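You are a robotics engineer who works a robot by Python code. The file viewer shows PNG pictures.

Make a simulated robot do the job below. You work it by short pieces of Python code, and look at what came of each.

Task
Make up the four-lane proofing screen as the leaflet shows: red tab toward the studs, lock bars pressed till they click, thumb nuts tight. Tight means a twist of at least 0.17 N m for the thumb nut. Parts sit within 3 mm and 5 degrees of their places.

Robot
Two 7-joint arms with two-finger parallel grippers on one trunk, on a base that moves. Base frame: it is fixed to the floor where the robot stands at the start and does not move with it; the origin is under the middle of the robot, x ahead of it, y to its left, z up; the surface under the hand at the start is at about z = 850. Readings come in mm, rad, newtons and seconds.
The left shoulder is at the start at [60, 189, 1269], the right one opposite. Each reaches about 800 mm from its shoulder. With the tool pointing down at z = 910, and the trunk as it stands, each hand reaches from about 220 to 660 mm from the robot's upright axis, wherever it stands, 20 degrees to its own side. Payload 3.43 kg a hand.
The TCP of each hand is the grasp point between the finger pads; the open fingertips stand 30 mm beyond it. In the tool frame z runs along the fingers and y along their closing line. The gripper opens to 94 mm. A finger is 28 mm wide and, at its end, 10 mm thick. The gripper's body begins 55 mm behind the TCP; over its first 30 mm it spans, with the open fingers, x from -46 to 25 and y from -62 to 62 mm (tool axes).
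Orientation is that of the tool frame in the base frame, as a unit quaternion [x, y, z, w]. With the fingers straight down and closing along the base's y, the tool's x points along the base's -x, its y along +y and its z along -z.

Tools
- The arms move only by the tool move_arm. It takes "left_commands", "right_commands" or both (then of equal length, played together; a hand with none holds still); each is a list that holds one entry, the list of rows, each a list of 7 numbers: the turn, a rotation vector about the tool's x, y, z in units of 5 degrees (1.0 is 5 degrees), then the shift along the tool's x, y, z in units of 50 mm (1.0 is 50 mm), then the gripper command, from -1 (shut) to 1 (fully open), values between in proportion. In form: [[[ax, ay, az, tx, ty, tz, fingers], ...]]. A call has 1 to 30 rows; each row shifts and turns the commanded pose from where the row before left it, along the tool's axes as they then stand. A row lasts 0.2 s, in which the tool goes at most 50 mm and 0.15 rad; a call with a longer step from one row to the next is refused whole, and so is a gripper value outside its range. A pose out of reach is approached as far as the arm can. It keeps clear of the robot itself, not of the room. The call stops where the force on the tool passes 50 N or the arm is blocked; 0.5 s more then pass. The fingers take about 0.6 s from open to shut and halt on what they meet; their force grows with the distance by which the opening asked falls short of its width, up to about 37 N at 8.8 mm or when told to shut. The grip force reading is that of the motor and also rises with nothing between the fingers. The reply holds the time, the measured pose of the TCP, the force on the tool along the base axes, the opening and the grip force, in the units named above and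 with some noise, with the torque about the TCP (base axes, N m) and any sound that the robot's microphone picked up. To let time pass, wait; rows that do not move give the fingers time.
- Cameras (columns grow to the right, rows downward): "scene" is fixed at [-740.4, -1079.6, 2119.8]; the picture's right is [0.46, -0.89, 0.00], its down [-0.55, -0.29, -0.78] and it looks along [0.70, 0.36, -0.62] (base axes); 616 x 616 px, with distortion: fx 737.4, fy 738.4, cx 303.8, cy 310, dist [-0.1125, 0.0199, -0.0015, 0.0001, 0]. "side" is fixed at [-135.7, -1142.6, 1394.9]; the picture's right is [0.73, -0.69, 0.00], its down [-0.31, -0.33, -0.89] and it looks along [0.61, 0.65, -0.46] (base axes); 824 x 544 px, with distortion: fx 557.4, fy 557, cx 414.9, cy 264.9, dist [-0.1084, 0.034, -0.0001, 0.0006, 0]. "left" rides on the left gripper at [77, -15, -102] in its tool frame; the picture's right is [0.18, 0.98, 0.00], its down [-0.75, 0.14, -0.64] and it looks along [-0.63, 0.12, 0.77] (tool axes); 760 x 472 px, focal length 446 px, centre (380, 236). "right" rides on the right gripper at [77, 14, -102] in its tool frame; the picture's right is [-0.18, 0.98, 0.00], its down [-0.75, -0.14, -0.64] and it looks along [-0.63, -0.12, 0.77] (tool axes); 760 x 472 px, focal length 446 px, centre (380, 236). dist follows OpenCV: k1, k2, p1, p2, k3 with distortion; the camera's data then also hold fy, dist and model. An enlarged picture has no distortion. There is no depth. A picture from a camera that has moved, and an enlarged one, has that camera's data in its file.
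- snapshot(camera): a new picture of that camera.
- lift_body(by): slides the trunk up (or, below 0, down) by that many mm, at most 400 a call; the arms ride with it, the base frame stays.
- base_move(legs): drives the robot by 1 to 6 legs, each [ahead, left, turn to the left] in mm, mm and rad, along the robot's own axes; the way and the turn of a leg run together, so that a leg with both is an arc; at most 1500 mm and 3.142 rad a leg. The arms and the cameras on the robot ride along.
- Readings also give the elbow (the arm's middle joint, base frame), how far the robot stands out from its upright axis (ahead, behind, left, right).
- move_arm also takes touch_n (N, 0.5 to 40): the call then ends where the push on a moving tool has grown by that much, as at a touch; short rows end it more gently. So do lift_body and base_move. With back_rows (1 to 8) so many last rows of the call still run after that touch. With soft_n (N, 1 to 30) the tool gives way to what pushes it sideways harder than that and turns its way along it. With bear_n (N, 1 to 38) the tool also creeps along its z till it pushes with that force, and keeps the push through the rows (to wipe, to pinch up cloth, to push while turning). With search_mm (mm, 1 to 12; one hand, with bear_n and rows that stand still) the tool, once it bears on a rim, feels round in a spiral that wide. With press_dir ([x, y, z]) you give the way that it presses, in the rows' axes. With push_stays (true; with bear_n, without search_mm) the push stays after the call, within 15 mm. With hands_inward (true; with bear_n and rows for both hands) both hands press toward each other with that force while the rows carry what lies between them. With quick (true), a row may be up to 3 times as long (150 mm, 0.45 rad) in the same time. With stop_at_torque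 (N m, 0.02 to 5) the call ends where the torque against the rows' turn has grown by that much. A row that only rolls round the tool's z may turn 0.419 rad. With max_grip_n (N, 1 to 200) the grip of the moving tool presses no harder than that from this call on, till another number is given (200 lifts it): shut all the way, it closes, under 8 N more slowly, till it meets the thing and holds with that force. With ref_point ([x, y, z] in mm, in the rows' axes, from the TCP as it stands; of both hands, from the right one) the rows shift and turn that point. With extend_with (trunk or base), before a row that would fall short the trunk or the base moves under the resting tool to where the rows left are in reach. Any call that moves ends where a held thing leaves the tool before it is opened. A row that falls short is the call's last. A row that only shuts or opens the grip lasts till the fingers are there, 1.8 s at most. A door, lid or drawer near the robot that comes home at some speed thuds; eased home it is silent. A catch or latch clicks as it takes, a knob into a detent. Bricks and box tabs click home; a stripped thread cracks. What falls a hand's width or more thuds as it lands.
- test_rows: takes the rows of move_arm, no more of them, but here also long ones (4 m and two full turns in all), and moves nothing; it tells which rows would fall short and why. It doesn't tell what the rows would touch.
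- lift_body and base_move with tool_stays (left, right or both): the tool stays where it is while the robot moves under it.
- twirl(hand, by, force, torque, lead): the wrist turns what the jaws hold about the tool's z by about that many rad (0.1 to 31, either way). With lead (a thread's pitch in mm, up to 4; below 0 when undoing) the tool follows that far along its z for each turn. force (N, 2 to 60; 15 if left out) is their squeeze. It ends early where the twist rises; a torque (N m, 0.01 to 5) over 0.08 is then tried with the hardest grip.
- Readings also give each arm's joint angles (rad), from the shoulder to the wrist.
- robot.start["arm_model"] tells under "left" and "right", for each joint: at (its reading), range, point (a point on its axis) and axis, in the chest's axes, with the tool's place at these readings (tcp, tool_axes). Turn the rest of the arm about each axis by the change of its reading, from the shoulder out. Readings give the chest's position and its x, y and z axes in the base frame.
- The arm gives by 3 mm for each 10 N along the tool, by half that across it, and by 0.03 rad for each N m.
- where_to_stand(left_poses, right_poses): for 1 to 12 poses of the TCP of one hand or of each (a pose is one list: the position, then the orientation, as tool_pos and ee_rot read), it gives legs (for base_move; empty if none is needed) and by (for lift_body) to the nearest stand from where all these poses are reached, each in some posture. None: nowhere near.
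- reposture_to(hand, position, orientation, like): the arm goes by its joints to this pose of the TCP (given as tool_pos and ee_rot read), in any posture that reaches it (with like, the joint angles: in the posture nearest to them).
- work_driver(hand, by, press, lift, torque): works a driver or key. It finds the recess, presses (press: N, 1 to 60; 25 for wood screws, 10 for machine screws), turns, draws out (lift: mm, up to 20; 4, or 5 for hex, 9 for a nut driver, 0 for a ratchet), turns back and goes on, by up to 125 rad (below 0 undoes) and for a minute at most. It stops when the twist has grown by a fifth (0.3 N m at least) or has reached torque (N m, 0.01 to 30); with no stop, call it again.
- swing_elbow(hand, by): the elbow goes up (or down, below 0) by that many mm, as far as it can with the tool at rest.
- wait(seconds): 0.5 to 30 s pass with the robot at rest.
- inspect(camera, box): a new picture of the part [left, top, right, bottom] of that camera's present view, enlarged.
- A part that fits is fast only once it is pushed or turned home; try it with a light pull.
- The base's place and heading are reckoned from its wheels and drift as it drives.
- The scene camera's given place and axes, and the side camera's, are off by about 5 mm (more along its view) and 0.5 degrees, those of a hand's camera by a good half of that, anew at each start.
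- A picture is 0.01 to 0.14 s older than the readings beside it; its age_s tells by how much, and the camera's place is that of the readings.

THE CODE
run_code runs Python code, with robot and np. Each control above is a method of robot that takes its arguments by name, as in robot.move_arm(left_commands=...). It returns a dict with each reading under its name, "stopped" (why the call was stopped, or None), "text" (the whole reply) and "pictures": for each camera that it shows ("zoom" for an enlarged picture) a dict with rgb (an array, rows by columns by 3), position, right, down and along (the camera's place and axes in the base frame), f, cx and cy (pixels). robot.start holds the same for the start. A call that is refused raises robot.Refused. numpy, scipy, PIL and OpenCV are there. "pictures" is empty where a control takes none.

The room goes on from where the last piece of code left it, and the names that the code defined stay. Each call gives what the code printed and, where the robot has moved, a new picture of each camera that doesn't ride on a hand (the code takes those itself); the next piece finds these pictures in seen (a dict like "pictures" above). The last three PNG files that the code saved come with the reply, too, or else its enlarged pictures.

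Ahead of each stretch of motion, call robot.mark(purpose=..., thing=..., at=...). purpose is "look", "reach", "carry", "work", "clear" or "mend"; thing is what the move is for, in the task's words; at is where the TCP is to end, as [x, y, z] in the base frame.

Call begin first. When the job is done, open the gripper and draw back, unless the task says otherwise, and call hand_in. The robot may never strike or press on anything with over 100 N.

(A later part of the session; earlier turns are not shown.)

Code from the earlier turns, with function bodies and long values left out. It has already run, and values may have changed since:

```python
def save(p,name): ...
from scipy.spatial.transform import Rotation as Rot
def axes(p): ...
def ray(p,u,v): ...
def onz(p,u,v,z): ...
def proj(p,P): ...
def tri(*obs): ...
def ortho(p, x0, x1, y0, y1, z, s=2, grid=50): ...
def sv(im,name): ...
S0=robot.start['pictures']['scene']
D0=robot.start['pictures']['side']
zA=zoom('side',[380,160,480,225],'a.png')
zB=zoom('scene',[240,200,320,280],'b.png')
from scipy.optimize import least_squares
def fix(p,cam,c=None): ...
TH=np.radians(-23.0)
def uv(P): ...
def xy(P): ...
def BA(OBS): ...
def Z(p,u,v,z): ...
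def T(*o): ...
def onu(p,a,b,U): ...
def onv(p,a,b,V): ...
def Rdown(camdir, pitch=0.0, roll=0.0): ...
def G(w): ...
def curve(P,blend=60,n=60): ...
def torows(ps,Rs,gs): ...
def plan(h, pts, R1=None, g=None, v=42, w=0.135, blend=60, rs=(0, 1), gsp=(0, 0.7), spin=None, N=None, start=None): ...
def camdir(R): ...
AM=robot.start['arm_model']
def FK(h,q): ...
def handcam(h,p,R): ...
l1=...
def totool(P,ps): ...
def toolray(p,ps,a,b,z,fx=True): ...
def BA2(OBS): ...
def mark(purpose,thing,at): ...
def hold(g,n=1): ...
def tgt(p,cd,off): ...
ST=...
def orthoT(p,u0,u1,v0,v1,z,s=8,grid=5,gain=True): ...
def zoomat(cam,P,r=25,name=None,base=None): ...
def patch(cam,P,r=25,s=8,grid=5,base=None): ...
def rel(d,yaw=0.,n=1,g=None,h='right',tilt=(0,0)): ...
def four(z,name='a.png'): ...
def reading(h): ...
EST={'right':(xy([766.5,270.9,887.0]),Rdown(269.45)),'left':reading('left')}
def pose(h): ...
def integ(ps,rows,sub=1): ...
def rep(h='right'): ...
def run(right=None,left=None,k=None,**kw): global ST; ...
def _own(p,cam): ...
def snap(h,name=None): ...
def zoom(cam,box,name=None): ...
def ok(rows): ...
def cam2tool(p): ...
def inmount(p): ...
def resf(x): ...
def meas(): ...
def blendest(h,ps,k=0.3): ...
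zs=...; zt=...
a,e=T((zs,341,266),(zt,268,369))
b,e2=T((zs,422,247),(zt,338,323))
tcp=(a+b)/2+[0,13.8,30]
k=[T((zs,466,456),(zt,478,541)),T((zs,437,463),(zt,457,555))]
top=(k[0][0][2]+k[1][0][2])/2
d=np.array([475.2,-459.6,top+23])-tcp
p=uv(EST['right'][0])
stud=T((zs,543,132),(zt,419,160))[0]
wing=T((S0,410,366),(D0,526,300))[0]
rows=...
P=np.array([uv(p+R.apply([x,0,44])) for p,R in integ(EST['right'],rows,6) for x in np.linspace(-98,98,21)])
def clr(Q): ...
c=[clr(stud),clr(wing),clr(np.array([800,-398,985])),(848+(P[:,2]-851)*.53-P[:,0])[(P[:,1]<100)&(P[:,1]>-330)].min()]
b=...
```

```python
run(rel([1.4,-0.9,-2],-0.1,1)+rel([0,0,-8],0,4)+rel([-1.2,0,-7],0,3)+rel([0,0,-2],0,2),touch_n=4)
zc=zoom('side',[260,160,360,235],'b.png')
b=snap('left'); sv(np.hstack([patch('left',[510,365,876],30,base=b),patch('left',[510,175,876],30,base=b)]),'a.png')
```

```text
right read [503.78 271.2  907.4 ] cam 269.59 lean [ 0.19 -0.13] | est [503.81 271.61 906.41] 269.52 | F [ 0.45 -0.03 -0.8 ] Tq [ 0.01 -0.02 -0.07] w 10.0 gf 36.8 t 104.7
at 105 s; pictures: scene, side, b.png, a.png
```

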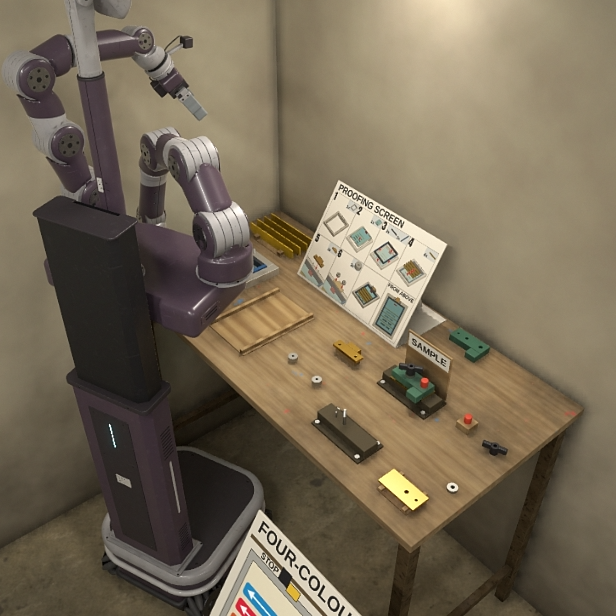

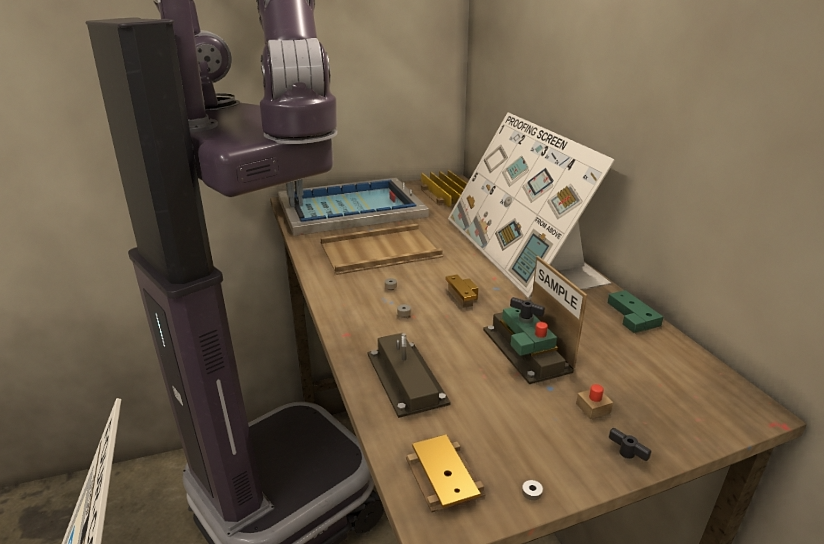

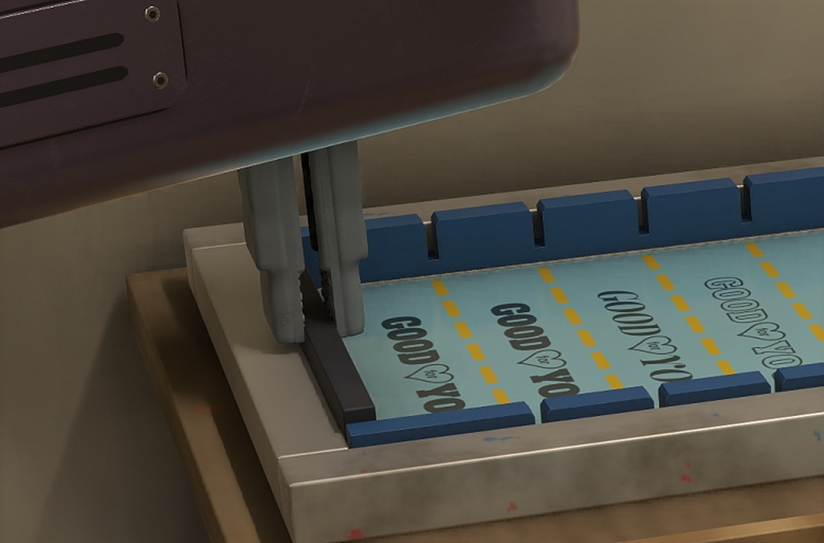

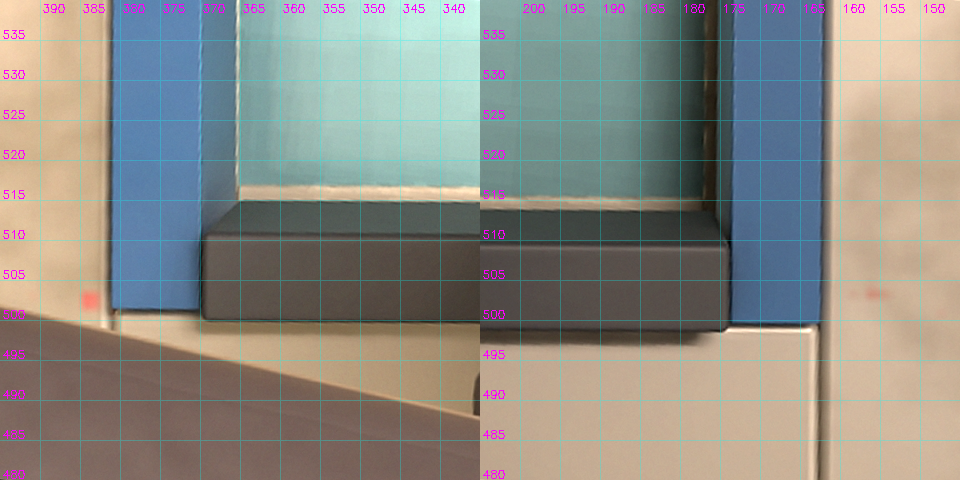

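```python
run(rel([0,0,-1.3],0,1)+hold(G(16),2))
mark('work','black lock bar',[504,271.6,905])
run(rel([0.7,0,8],0,1)+hold(G(16),1)+hold(-1,1))
b=snap('left'); im1=np.hstack([patch('left',[510,365,876],30,base=b),patch('left',[510,175,876],30,base=b)])
if ST['right_width']<2:
    run(rel([0,0,-4],0,1)+rel([0,0,-9],0,6),touch_n=17)
zc=zoom('side',[260,160,440,240],'b.png')
b=snap('left'); sv(np.vstack([im1,np.hstack([patch('left',[510,365,876],30,base=b),patch('left',[510,175,876],30,base=b)])]),'a.png')
```

```text
right read [503.51 271.85 906.  ] cam 269.59 lean [ 0.22 -0.29] | est [503.81 271.61 905.11] 269.52 | F [ 0.25 -0.33  0.6 ] Tq [-0.06 -0.04 -0.01] w 15.9 gf 0.2 t 105.6
right read [505.06 270.23 914.2 ] cam 269.49 lean [-0.16 -0.03] | est [504.61 271.42 913.5 ] 269.51 | F [ 0.09  0.8  -0.1 ] Tq [-0.02 -0.01 -0.01] w 0.0 gf 28.4 t 106.7
right read [505.5  272.26 907.9 ] cam 269.49 lean [-0.1   0.06] | est [504.62 271.56 907.9 ] 269.52 | F [-0.69  1.12  1.6 ] Tq [0.05 0.02 0.  ] w 0.0 gf 28.2 t 108.7
    heard: snap | stopped in row 7 (right hand): the force on the tool changed by as much as was asked; the commanded pose now lies on the row's line, as far along as the tool got
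at 109 s; pictures: scene, side, b.png, a.png
```

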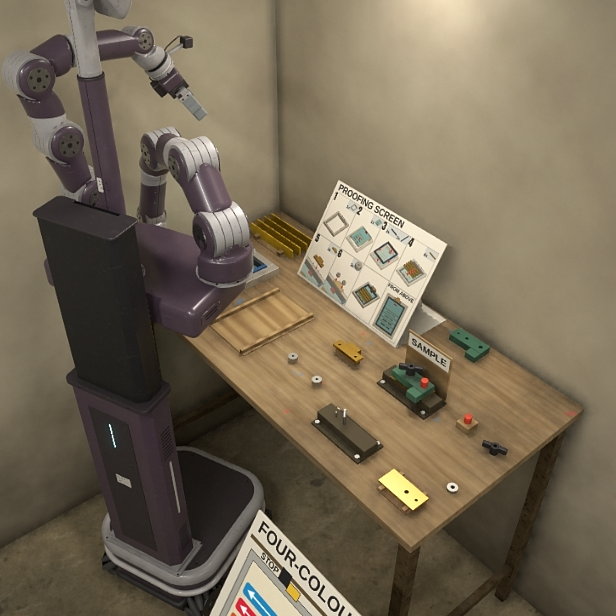

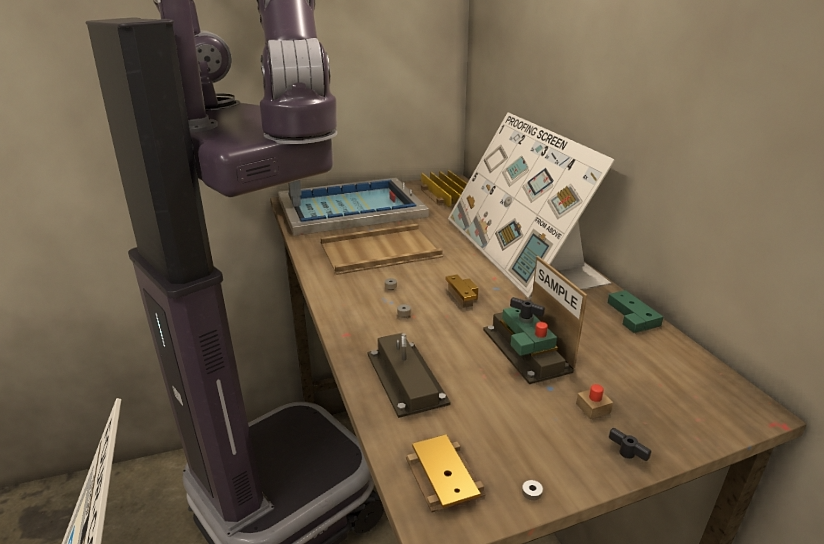

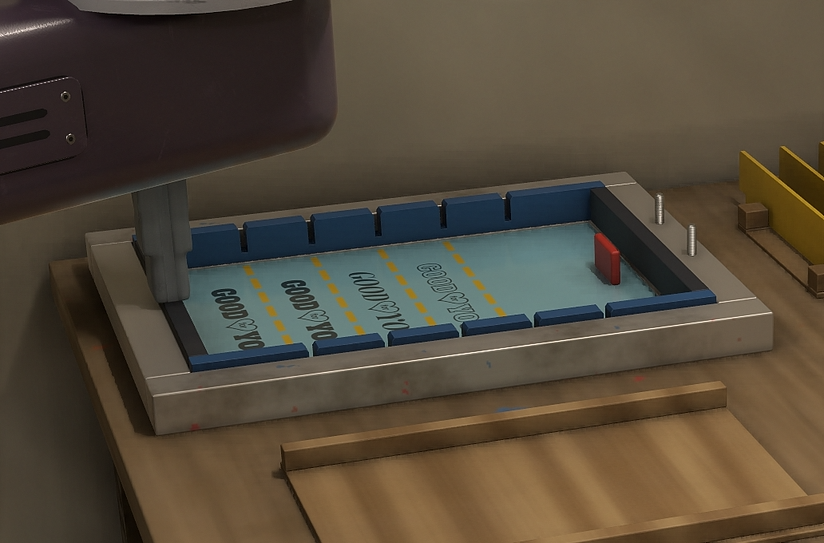

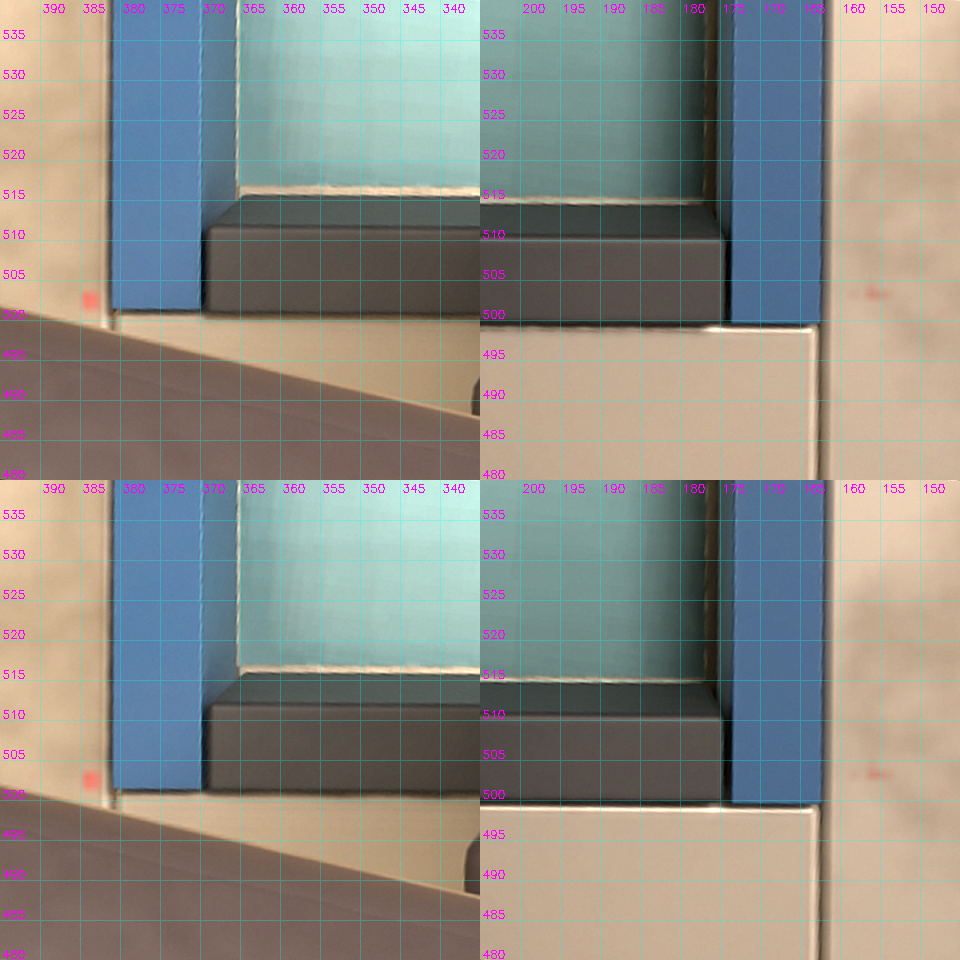

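```python
def IK(h,p,R,q0):
    lo,hi=np.array(AM[h]['range']).T
    def f(q):
        a,B,_=FK(h,q); return np.r_[a-p,300*(B*R.inv()).as_rotvec(),2*(q-q0)]
    s=least_squares(f,np.clip(q0,lo+.011,hi-.011),bounds=(lo+.01,hi-.01)); return s.x,np.linalg.norm(s.fun[:6])
bx,by,bh=ST['robot x, y, heading']; cur=(np.array([bx,by,0]),bh)
def stand(U,V,psi): return xy([U,V,0]),np.radians(psi)+TH
def torobot(st,p,R): Q=Rot.from_rotvec([0,0,-st[1]]); return Q.apply(p-st[0]),Q*R
def fromrobot(st,p,R): Q=Rot.from_rotvec([0,0,st[1]]); return Q.apply(p)+st[0],Q*R
EST['left']=reading('left'); pl_,Rl_=EST['left']; print(uv(pl_))
ql=np.array(ST['left_joint angles']); qr=np.array(ST['right_joint angles'])
for d in ([0,90,50],[-10,85,35],[0,85,20]):
    for st in (cur,stand(340,86,50)):
        print(d,IK('left',*torobot(st,pl_+xy(d),Rl_),ql))
L=[([977,270,900],270),([977,270,950],270),([893,270,900],270),([564,272,900],270),([564,272,950],270),([730,-268,893],270),([612,-186,884],270),([612,-186,950],270),([603,-290,884],180),([809,302,900],180),([809,242,900],300)]
for c in ((340,86,50),(345,95,48),(335,80,52),(350,85,50),(340,100,50)):
    st=stand(*c); ps=[fromrobot(cur,*torobot(st,xy(p),Rdown(cd))) for p,cd in L]
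    sh=uv(fromrobot(st,np.array([59,-189,0]),Rot.identity())[0])
    print(c,robot.where_to_stand(right_poses=[[*map(float,p),*map(float,R.as_quat())] for p,R in ps])['text'].replace('\n',' '),sh,[int(np.linalg.norm((np.array(p)-sh)[:2])) for p,_ in L])
st=stand(340,86,50)
for p,cd in L:
    q,e=IK('right',*torobot(st,xy(p),Rdown(cd)),np.array([0,.8,.5,1.4,0,.4,0])); print(p,q,round(e,1),uv(fromrobot(st,FK('right',q)[2][3],Rot.identity())[0]))
```

```text
[ 630.66  233.59 1410.2 ]
[0, 90, 50] (array([ 0.06, -0.2 , -0.22,  2.04,  0.36,  0.95,  2.29]), np.float64(31.114816722016748))
[0, 90, 50] (array([-0.59,  0.05, -0.22,  1.77,  0.27,  0.95,  2.5 ]), np.float64(15.657669719102772))
[-10, 85, 35] (array([ 0.07, -0.23, -0.22,  2.09,  0.37,  0.95,  2.27]), np.float64(23.769717245307557))
[-10, 85, 35] (array([-0.59,  0.03, -0.21,  1.81,  0.27,  0.95,  2.49]), np.float64(6.239657744890084))
[0, 85, 20] (array([ 0.08, -0.19, -0.22,  2.08,  0.39,  0.95,  2.25]), np.float64(12.467660828584233))
[0, 85, 20] (array([-0.6 ,  0.03, -0.15,  1.77,  0.27,  0.93,  2.48]), np.float64(0.013654271563777432))
(340, 86, 50) legs: [] by: -100.0 [522.71   9.71   0.  ] [523, 523, 452, 265, 265, 346, 215, 215, 310, 409, 368]
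(345, 95, 48) legs: [] by: -100.0 [524.93  12.38   0.  ] [520, 520, 449, 262, 262, 347, 216, 216, 312, 405, 365]
(335, 80, 52) legs: [] by: -100.0 [520.26  10.13   0.  ] [525, 525, 454, 265, 265, 348, 216, 216, 311, 410, 370]
(350, 85, 50) legs: [] by: -100.0 [532.71   8.71   0.  ] [515, 515, 445, 265, 265, 339, 210, 210, 306, 402, 361]
(340, 100, 50) legs: [] by: -100.0 [522.71  23.71   0.  ] [516, 516, 444, 251, 251, 357, 227, 227, 323, 399, 360]
[977, 270, 900] [ 0.35  1.33  0.2   0.86  0.    0.75 -1.05] 0.1 [ 794.4   165.91 1278.74]
[977, 270, 950] [ 0.35  1.17  0.23  0.95  0.    0.78 -1.05] 0.0 [ 789.69  163.23 1321.94]
[893, 270, 900] [ 0.26  1.04  0.43  1.19  0.    0.48 -0.96] 0.0 [ 766.17  181.43 1329.54]
[564, 272, 900] [-0.54  0.64  0.82  1.77 -0.01 -0.1  -0.15] 0.0 [ 562.4   263.88 1377.57]
[564, 272, 950] [-0.54  0.41  0.88  1.84  0.04  0.02 -0.2 ] 0.2 [ 557.34  233.37 1424.85]
[730, -268, 893] [ 1.8   0.83  0.62  1.57 -0.02  0.13 -2.48] 0.3 [ 688.48 -212.76 1361.79]
[612, -186, 884] [ 2.01  0.21  1.56  1.38 -1.36  0.   -1.35] 0.1 [ 597.29 -154.67 1359.5 ]
[612, -186, 950] [ 2.01  0.12  1.24  1.78 -1.36  0.   -1.35] 0.1 [ 597.26 -154.64 1425.49]
[603, -290, 884] [ 2.18  0.81  0.67  1.67 -0.65  0.   -0.65] 0.1 [ 593.51 -256.15 1359.42]
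[809, 302, 900] [0.08 0.92 0.53 1.35 0.   0.33 0.79] 0.0 [ 723.65  215.48 1349.1 ]
[809, 242, 900] [ 0.19  0.82  0.62  1.48  0.    0.21 -1.42] 0.1 [ 738.14  185.12 1362.09]
at 109 s; pictures: scene, side
```

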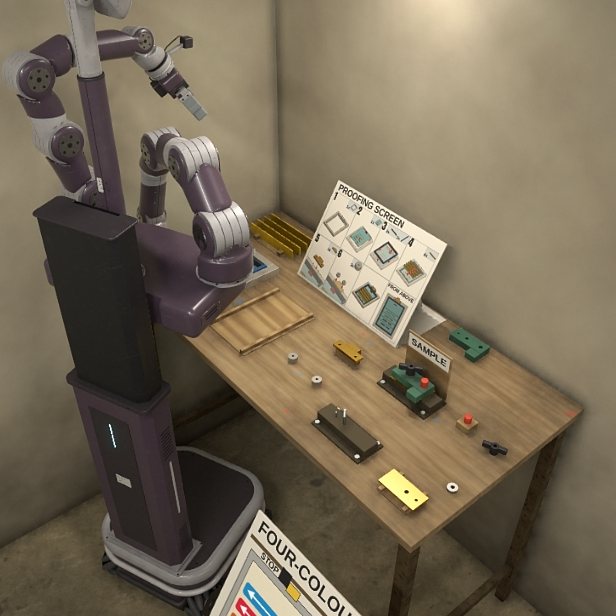

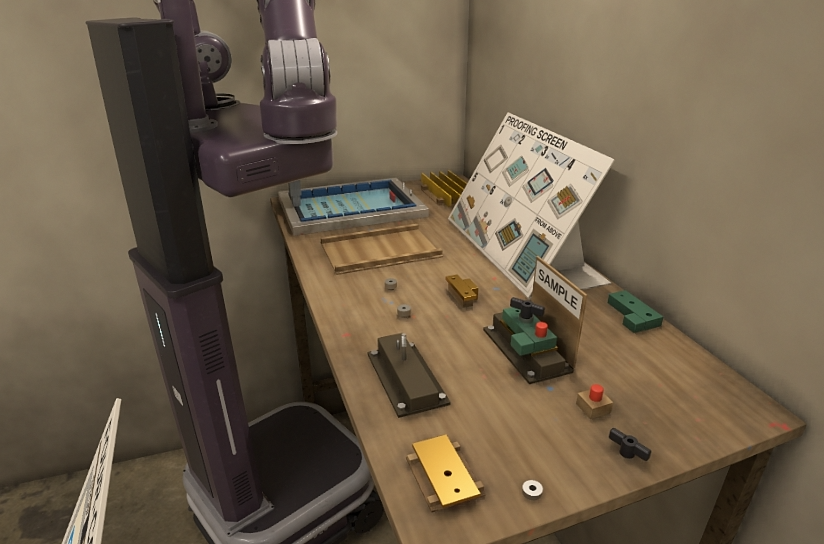

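```python
def spheres(h,q,st,w):
    p,R,pts=FK(h,q); S=[]
    for a,b,r in ((pts[1],pts[2],60),(pts[2],pts[3],55),(pts[3],pts[4],45),(pts[4],pts[5],42),(pts[5],p-R.apply([0,0,100]),42)):
        S+=[np.r_[a+(b-a)*t,r] for t in np.linspace(0,1,5)]
    for x,r in (([0,40,-75],30),([0,-40,-75],30),([-30,0,-80],25),([85,0,-110],28),([0,w/2+6,20],15),([0,-w/2-6,20],15),([0,w/2+8,-20],18),([0,-w/2-8,-20],18)): S.append(np.r_[p+R.apply(x),r])
    S=np.array(S); S[:,:3]=uv(Rot.from_rotvec([0,0,st[1]]).apply(S[:,:3])+st[0]); return S
def gap(A,B): return (np.linalg.norm(A[:,None,:3]-B[None,:,:3],axis=2)-A[:,None,3]-B[None,:,3]).min()
def seen_(c,P,S):
    d=P-c; t=np.clip((S[:,:3]-c)@d/(d@d),0,1); return (np.linalg.norm(c+t[:,None]*d-S[:,:3],axis=1)-S[:,3]).min()
def IKr(st,p,cd):
    pp,RR=torobot(st,xy(p),Rdown(cd)); a=-np.arctan2(pp[1]+189,pp[0]-59); r=np.hypot(pp[1]+189,pp[0]-59)
    j7=(np.radians(180-cd)+st[1]-TH-a+np.pi)%(2*np.pi)-np.pi
    return IK('right',pp,RR,np.array([a,.7,.6,1.6,0,.25 if r>290 else -.15,j7]))[0]
print('now',gap(spheres('left',ql,cur,94),spheres('right',qr,cur,0)))
rng=np.random.default_rng(0); lo,hi=np.array(AM['left']['range']).T
def search(c):
    st=stand(*c); SR=[spheres('right',IKr(st,[u,272,z],270),st,3) for u,z in ((564,925),(606,925),(648,925),(690,925),(564,955),(650,955),(809,955))]
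    def cost(q):
        SL=spheres('left',q,st,94); g=min(gap(SL,s) for s in SR); wall=470-(SL[:,1]+SL[:,3]).max()
        cam=handcam('left',*fromrobot(st,*FK('left',q)[:2])); cp=uv(cam['position'])
        m=proj(cam,xy([[545,385,877],[545,160,877],[820,385,877],[820,160,877]]))
        win=min((m[:,0]-235).min(),(488-m[:,0]).min(),(m[:,1]-10).min(),(280-m[:,1]).min())
        occ=min(seen_(cp,np.array([u,372,877.]),s) for u,s in zip((564,606,648,690),SR))
        return max(0,55-g)+max(0,45-wall)+max(0,5-win)+max(0,15-occ)+8*np.abs(q-ql).sum(),(g,wall,win,occ,cp,m.round().tolist())
    q=np.clip(ql+[-.15,0,-.2,.2,0,0,0],lo+.04,hi-.04); b=cost(q)
    for i in range(2500):
        q2=np.clip(q+rng.normal(0,.08*rng.random(),7),lo+.04,hi-.04); b2=cost(q2)
        if b2[0]<b[0]: q,b=q2,b2
    return q,b
QS={}
for c in ((340,86,50),(352,66,50),(362,50,50),(355,50,54)):
    st=stand(*c); sh=uv(fromrobot(st,np.array([59,-189,0]),Rot.identity())[0])
    res=[]
    for p,cd in L:
        a,R=fromrobot(cur,*torobot(st,xy(p),Rdown(cd))); r=robot.where_to_stand(right_poses=[[*map(float,a),*map(float,R.as_quat())]]); res.append('ok' if r['legs']==[] and r['by']==0 else 'NO')
    QS[c]=search(c); print(c,sh,res,QS[c])
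```

```text
now 63.122071425650375
(340, 86, 50) [522.71   9.71   0.  ] ['NO', 'NO', 'ok', 'ok', 'ok', 'ok', 'ok', 'ok', 'ok', 'ok', 'ok'] (array([-0.31, -0.27, -0.36,  2.17,  0.38,  0.92,  2.71]), (np.float64(51.96203550739994), (np.float64(7.960843259881386), np.float64(44.81586847598919), np.float64(5.028776215373), np.float64(47.184164622131206), array([ 488.14,  377.24, 1594.61]), [[289.0, 227.0], [417.0, 275.0], [349.0, 73.0], [468.0, 127.0]])))
(352, 66, 50) [534.71 -10.29   0.  ] ['NO', 'NO', 'ok', 'ok', 'ok', 'ok', 'ok', 'ok', 'ok', 'ok', 'ok'] (array([-0.39, -0.09, -0.24,  1.95,  0.29,  0.92,  2.96]), (np.float64(44.62041102643924), (np.float64(18.634859544158545), np.float64(45.21461364034735), np.float64(5.002982159100952), np.float64(48.88929564397807), array([ 569.27,  393.23, 1570.51]), [[242.0, 210.0], [370.0, 275.0], [329.0, 50.0], [446.0, 128.0]])))
(362, 50, 50) [544.71 -26.29   0.  ] ['NO', 'NO', 'NO', 'ok', 'ok', 'ok', 'ok', 'ok', 'ok', 'ok', 'ok'] (array([-0.26, -0.27, -0.06,  1.95,  0.33,  0.92,  2.96]), (np.float64(28.29125416307199), (np.float64(33.89194588731212), np.float64(44.41033344184268), np.float64(4.829543326490523), np.float64(50.38662273754059), array([ 531.06,  400.15, 1566.73]), [[240.0, 193.0], [359.0, 275.0], [347.0, 49.0], [450.0, 141.0]])))
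(355, 50, 54) [542.58 -13.36   0.  ] ['NO', 'NO', 'ok', 'ok', 'ok', 'ok', 'ok', 'ok', 'NO', 'ok', 'ok'] (array([-0.05, -0.27, -0.4 ,  2.3 ,  0.39,  0.92,  2.95]), (np.float64(25.660020164414036), (np.float64(54.683623976221796), np.float64(29.739749760250618), np.float64(5.296285152312294), np.float64(57.843339731186916), array([ 420.51,  418.99, 1547.31]), [[281.0, 156.0], [368.0, 269.0], [415.0, 55.0], [483.0, 168.0]])))
at 109 s; pictures: scene, side
```

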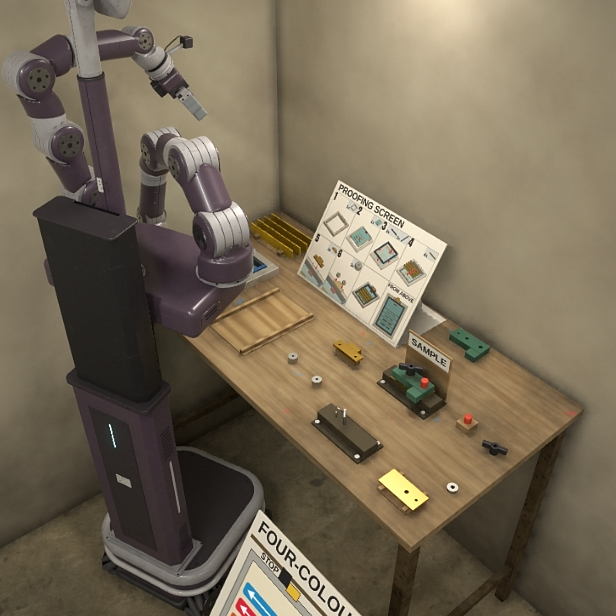

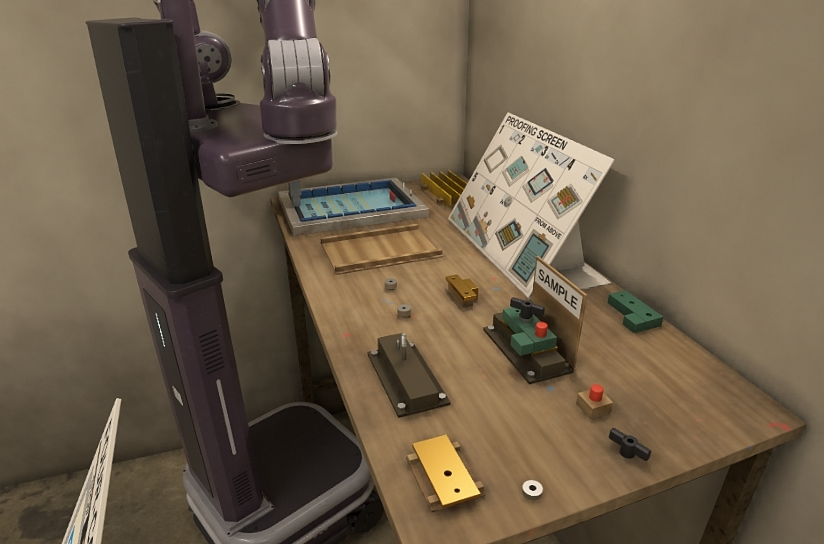

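```python
print(Z(l1,310,200,0),Z(l1,314,280,0))
o1,d1=map(uv,ray(fix(zB,'scene'),305,40)); o2,d2=map(uv,ray(fix(zA,'side'),688,60))
t=np.linalg.solve(np.array([d1[:2],-d2[:2]]).T,(o2-o1)[:2]); print('corner',o1+d1*t[0])
for c in ((362,50,50),(368,52,50)):
    st=stand(*c)
    seq=[EST['right'],(xy([504,272,950]),Rdown(270))]+[fromrobot(cur,*torobot(st,xy(p),Rdown(270))) for p in ([800,272,950],[893,270,950],[977,270,950],[977,270,900],[987,270,900],[997,270,900],[1010,270,900])]
    print(c,robot.test_rows(right_commands=[torows([s[0] for s in seq],[s[1] for s in seq],[-1]*len(seq))])['text'])
```

```text
[285.76 424.96   0.  ] [  8.29 439.22   0.  ]
corner [1056.79  437.5   860.15]
(362, 50, 50) every row is in reach
(368, 52, 50) every row is in reach
at 109 s; pictures: scene, side
```

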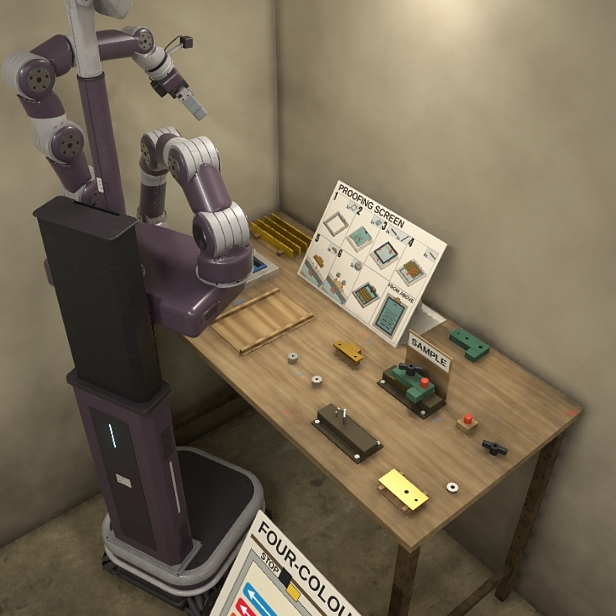

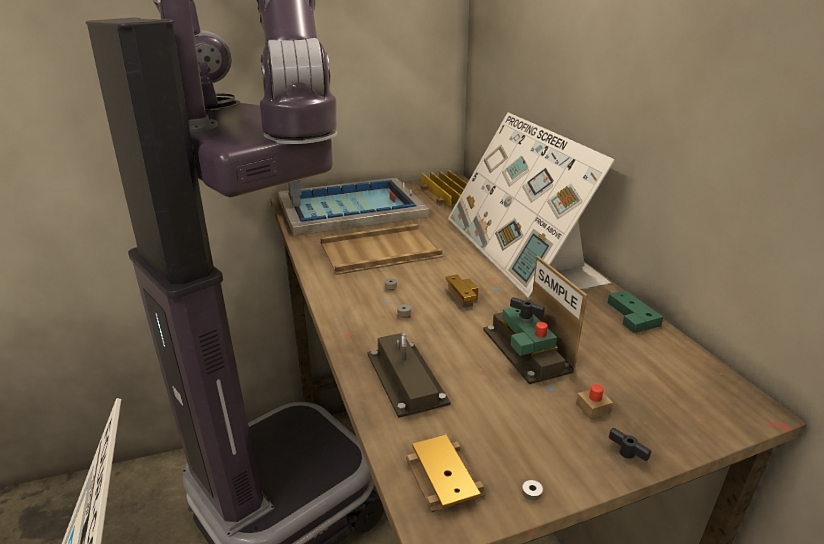

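```python
def search(c,n=3000):
    st=stand(*c); SR=[spheres('right',IKr(st,[u,272,z],270),st,3) for u,z in ((564,925),(606,925),(648,925),(690,925),(564,940),(650,950),(809,955))]
    def cost(q):
        SL=spheres('left',q,st,94); g=min(gap(SL,s) for s in SR); wall=437-(SL[:,1]+SL[:,3]).max()
        cam=handcam('left',*fromrobot(st,*FK('left',q)[:2])); cp=uv(cam['position'])
        m=proj(cam,xy([[550,385,877],[550,160,877],[820,385,877],[820,200,877]]))
        win=min((m[:,0]-235).min(),(488-m[:,0]).min(),(m[:,1]-10).min(),(280-m[:,1]).min())
        occ=min(seen_(cp,np.array([u,372,877.]),s) for u,s in zip((564,606,648,690),SR))
        return max(0,50-g)+2*max(0,42-wall)+max(0,10-win)+max(0,15-occ)+8*np.abs(q-ql).sum(),(round(g),round(wall),round(win),round(occ),cp,m.round().tolist())
    q=np.clip(ql+[-.05,0,-.2,.2,0.1,0,0.1],lo+.04,hi-.04); b=cost(q)
    for i in range(n):
        q2=np.clip(q+rng.normal(0,.08*rng.random(),7),lo+.04,hi-.06); b2=cost(q2)
        if b2[0]<b[0]: q,b=q2,b2
    return q,b
for c in ((340,32,52),(345,38,50),(382,-9,50)):
    QS[c]=search(c); print(c,QS[c])
    st=stand(*c)
    seq=[EST['right'],(xy([504,272,950]),Rdown(270))]+[fromrobot(cur,*torobot(st,xy(p),Rdown(cd))) for p,cd in (([800,272,950],270),([977,270,950],270),([977,270,900],270),([990,275,900],270),([780,0,950],270),([730,-268,950],270),([730,-268,893],270),([612,-186,950],200),([612,-186,884],200),([605,-176,884],200),([603,-290,884],200),([590,-290,884],200))]
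    print(c,robot.test_rows(right_commands=[torows([s[0] for s in seq],[s[1] for s in seq],[-1]*len(seq))])['text'])
```

```text
(340, 32, 52) (array([-0.25, -0.27, -0.41,  2.21,  0.32,  0.9 ,  2.94]), (np.float64(29.796133233854533), (27, 42, 10, 45, array([ 453.7 ,  356.39, 1588.24]), [[261.0, 186.0], [374.0, 270.0], [360.0, 60.0], [442.0, 132.0]])))
(340, 32, 52) every row is in reach
(345, 38, 50) (array([-0.29, -0.27, -0.38,  2.19,  0.27,  0.9 ,  2.94]), (np.float64(38.31220056198929), (18, 42, 10, 43, array([ 478.42,  352.24, 1588.35]), [[268.0, 195.0], [387.0, 270.0], [359.0, 59.0], [447.0, 125.0]])))
(345, 38, 50) every row is in reach
(382, -9, 50) (array([-0.14, -0.12, -0.41,  2.18,  0.33,  0.9 ,  2.88]), (np.float64(12.541711743875878), (46, 42, 10, 44, array([ 525.56,  363.  , 1557.85]), [[245.0, 177.0], [361.0, 270.0], [360.0, 42.0], [445.0, 125.0]])))
(382, -9, 50) right hand would fall short: row 13 (row 13: joint 1 at its end (1 is at the shoulder); short by 14.0 mm and 0.0 rad; no clear posture reaches the last pose from here; it does with the base 0.0 mm ahead and 100.0 to the left; it does with the tool turned by [-0.07, 0.262, 0.0] rad about the base axes; with extend_with the robot looks for a place from which the rows are in reach)
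at 109 s; pictures: scene, side
```

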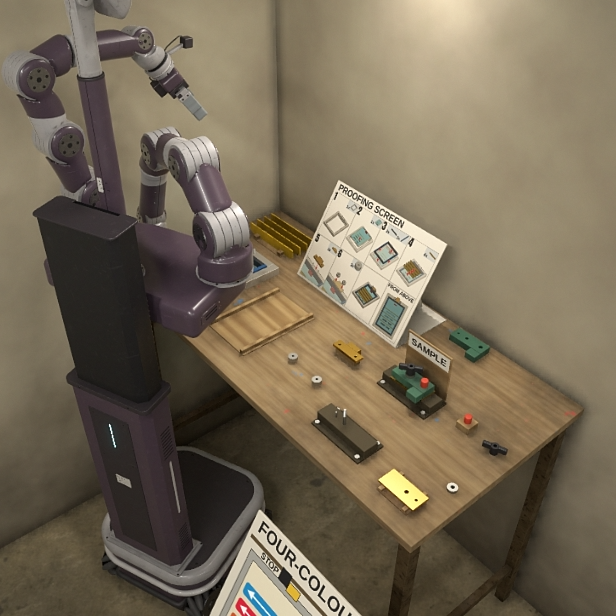

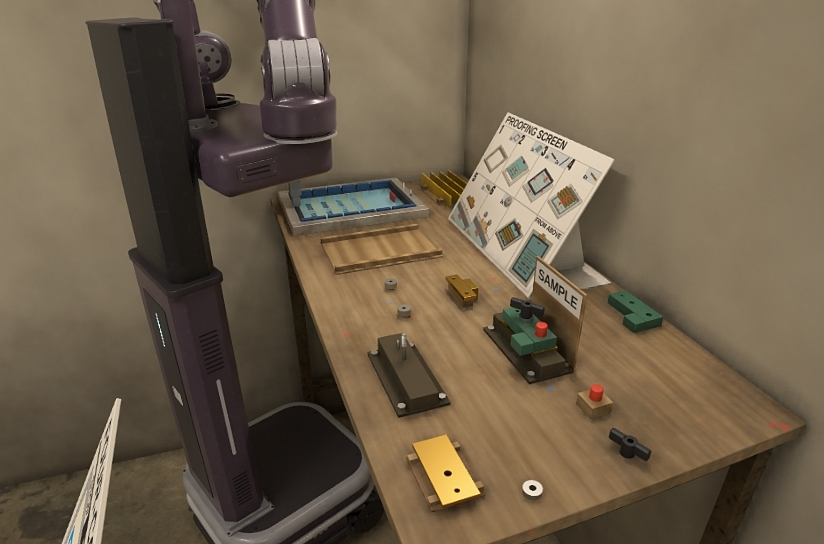

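```python
c=(362,8,51); q,b=search(c,4000); print(q,b); stC=stand(*c)
pL,RL=fromrobot(cur,*FK('left',q)[:2]); p0,R0=fromrobot(cur,*FK('left',ql)[:2])
pL=pL+(EST['left'][0]-p0); print(uv(pL))
p=uv(EST['right'][0])
rr=plan('right',[[p[0]+3,p[1],945],[790,271,952]],Rdown(269.7),G(15),blend=30,gsp=(.2,.8),v=45)
rl=plan('left',[uv(pL)],RL,N=len(rr))
print(len(rr),robot.test_rows(right_commands=[rr],left_commands=[rl])['text'])
for t in np.linspace(0,1,6):
    st=(cur[0]+t*(stC[0]-cur[0]),cur[1]+t*(stC[1]-cur[1])); SL=spheres('left',q,st,94)
    print(round(gap(SL,spheres('right',IKr(st,[790,271,952],270),st,15))),round(437-(SL[:,1]+SL[:,3]).max()), round(gap(spheres('left',ql+(q-ql)*t,cur,94),spheres('right',IKr(cur,[504+286*t,271,950],270),cur,15))))
print(st[1]-cur[1], Rot.from_rotvec([0,0,-(cur[1]+st[1])/2]).apply(stC[0]-cur[0]))
```

```text
[-0.11 -0.27 -0.35  2.22  0.37  0.9   2.93] (np.float64(15.74710090742797), (42, 42, 10, 46, array([ 465.76,  365.35, 1568.79]), [[245.0, 170.0], [351.0, 270.0], [364.0, 53.0], [438.0, 138.0]]))
[ 621.86  252.8  1444.05]
9 every row is in reach
68 108 37
76 92 19
90 76 11
109 62 11
130 51 32
154 42 69
0.4976921905584123 [  0.64 -29.58   0.  ]
at 109 s; pictures: scene, side
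```

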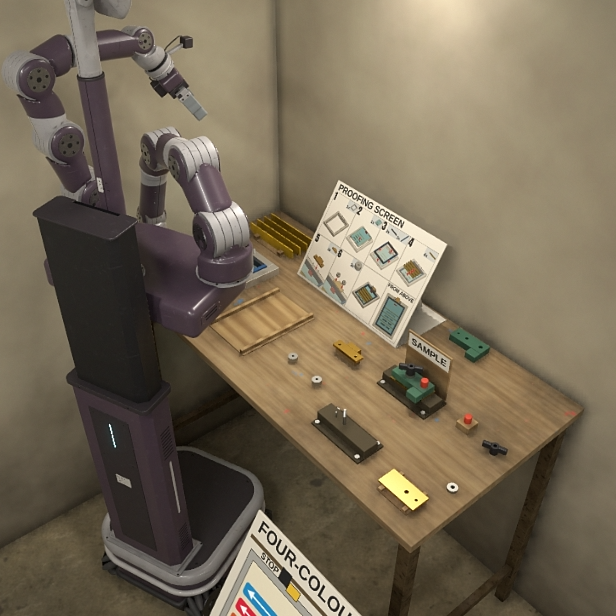

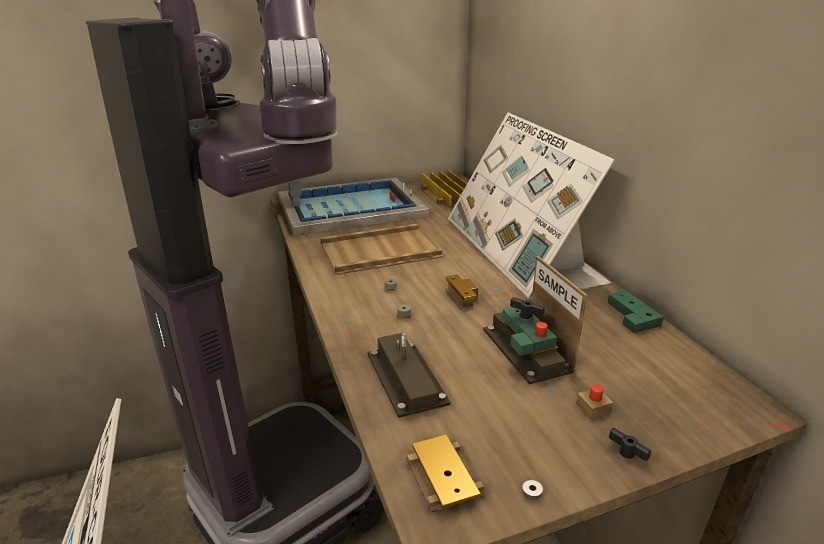

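```python
rr=plan('right',[[p[0]+3,p[1],927],[700,271,928],[790,271,950]],Rdown(269.7),G(15),blend=[17,50],gsp=(.2,.8),v=45)
rl=plan('left',[uv(pL)],RL,N=len(rr))
mark('reach','yellow divider',[893,270,950])
if run(rr,rl):
    ST=robot.base_move(legs=[[0.6,-29.6,0.4977]],tool_stays='right'); print(ST['text'])
    EST['right']=meas(); EST['left']=reading('left'); rep(); rep('left')
    bx,by,bh=ST['robot x, y, heading']; cur=(np.array([bx,by,0]),bh); print(uv(cur[0]),np.degrees(bh-TH))
    snap('left','a.png'); snap('right','b.png')
```

```text
right read [790.64 269.77 952.2 ] cam 269.74 lean [-0.03  0.16] | est [790.31 270.49 950.9 ] 269.68 | F [ 1.18 -0.48  0.2 ] Tq [-0.03  0.01  0.03] w 15.9 gf 0.0 t 111.9
left read [ 623.19  255.29 1443.7 ] cam 18.00 lean [37.98 -6.07] | est [ 622.2   253.42 1443.96] 17.92 | F [-0.03 -0.45 -0.7 ] Tq [ 0.    0.   -0.02] w 94.3 gf 0.1 t 111.9
clock: 116.6
left_tool_pos: [589.4, 117.0, 1444.0]
left_ee_rot: [0.922, 0.146, 0.352, 0.072]
left_wrist_force: [1.0, -0.2, 0.9]
left_torque: [-0.02, -0.04, 0.02]
left_width: 94.3
left_gripper_force: 0.0
left_joint angles: [-0.113, -0.33, -0.246, 2.168, 0.368, 0.895, 2.932]
left_elbow: [202.6, 16.9, 1566.0]
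right_tool_pos: [833.1, -52.3, 950.9]
right_ee_rot: [-0.555, 0.832, 0.001, -0.001]
right_wrist_force: [-0.5, 0.7, -0.3]
right_torque: [0.01, 0.0, -0.01]
right_width: 15.9
right_gripper_force: 0.0
right_joint angles: [-0.051, 0.648, 0.766, 1.258, 0.009, 0.469, -0.634]
right_elbow: [702.2, -134.4, 1383.8]
trunk travel left (down, up): [-837.0, 153.0]
robot x, y, heading: [340.6, -134.1, 0.5]
stands out: [521.0, 251.0, 267.0, 263.0]
chest position: [339.2, -133.1, 1265.2]
chest axes: [[0.8769, 0.4807, -0.001], [-0.4807, 0.8769, -0.0004], [0.0007, 0.0008, 1.0]]
right read [787.31 277.38 950.9 ] cam 270.41 lean [-0.16 -0.03] | est [787.89 276.76 950.89] 270.50 | F [-0.73  0.45 -0.3 ] Tq [ 0.01  0.   -0.01] w 15.9 gf 0.0 t 116.6
left read [ 496.83  338.   1444.  ] cam 47.25 lean [36.   13.41] | est [ 496.83  338.   1444.  ] 47.25 | F [1.   0.21 0.9 ] Tq [-0.   -0.04  0.02] w 94.3 gf 0.0 t 116.6
[365.92   9.64   0.  ] 51.64788975654116
at 117 s; pictures: scene, side, a.png, b.png
```

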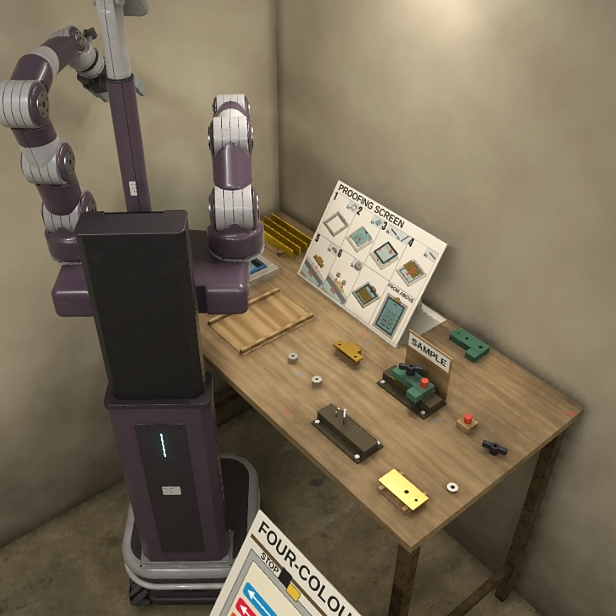

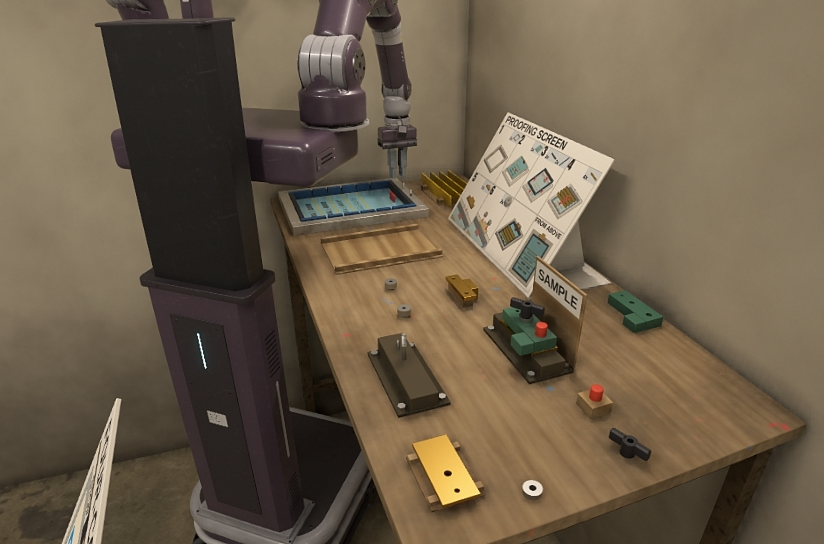

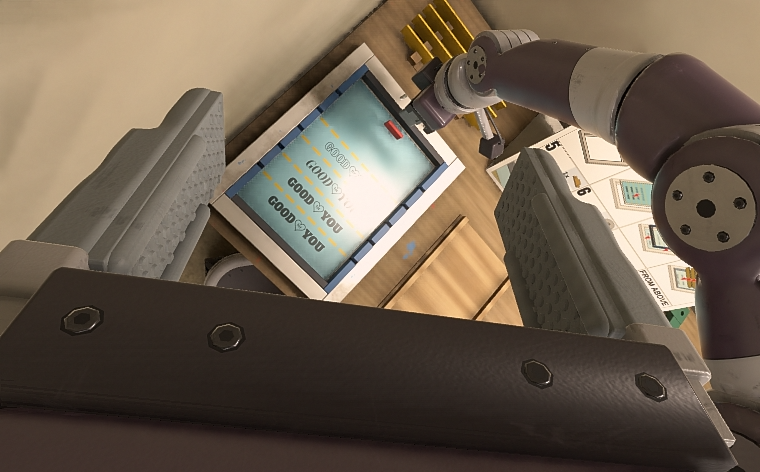

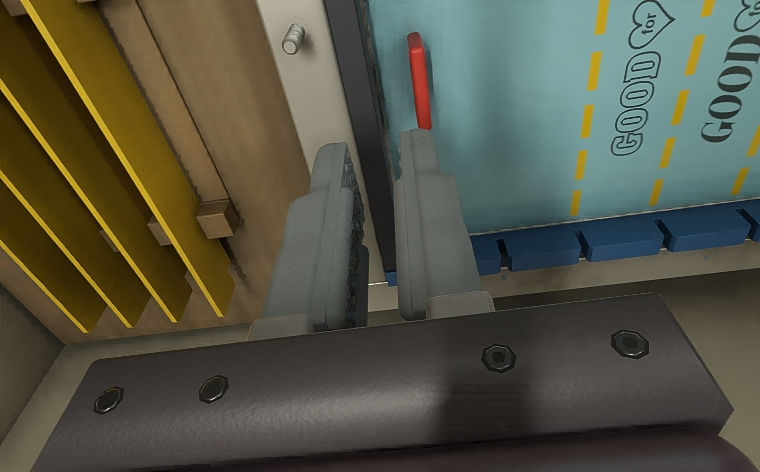

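```python
z1=zoom('right',[0,0,330,350]); z2=zoom('right',[400,0,760,320])
sv(orthoT(z1,870,1000,230,400,889,s=6,grid=10),'a.png')
sv(orthoT(z2,580,790,240,420,877.7,s=5,grid=10),'b.png')
z3=zoom('left',[200,0,500,310]); sv(orthoT(z3,460,1000,120,420,877.7,s=2.2,grid=20),'c.png')
```

```text
at 117 s; pictures: a.png, b.png, c.png
```

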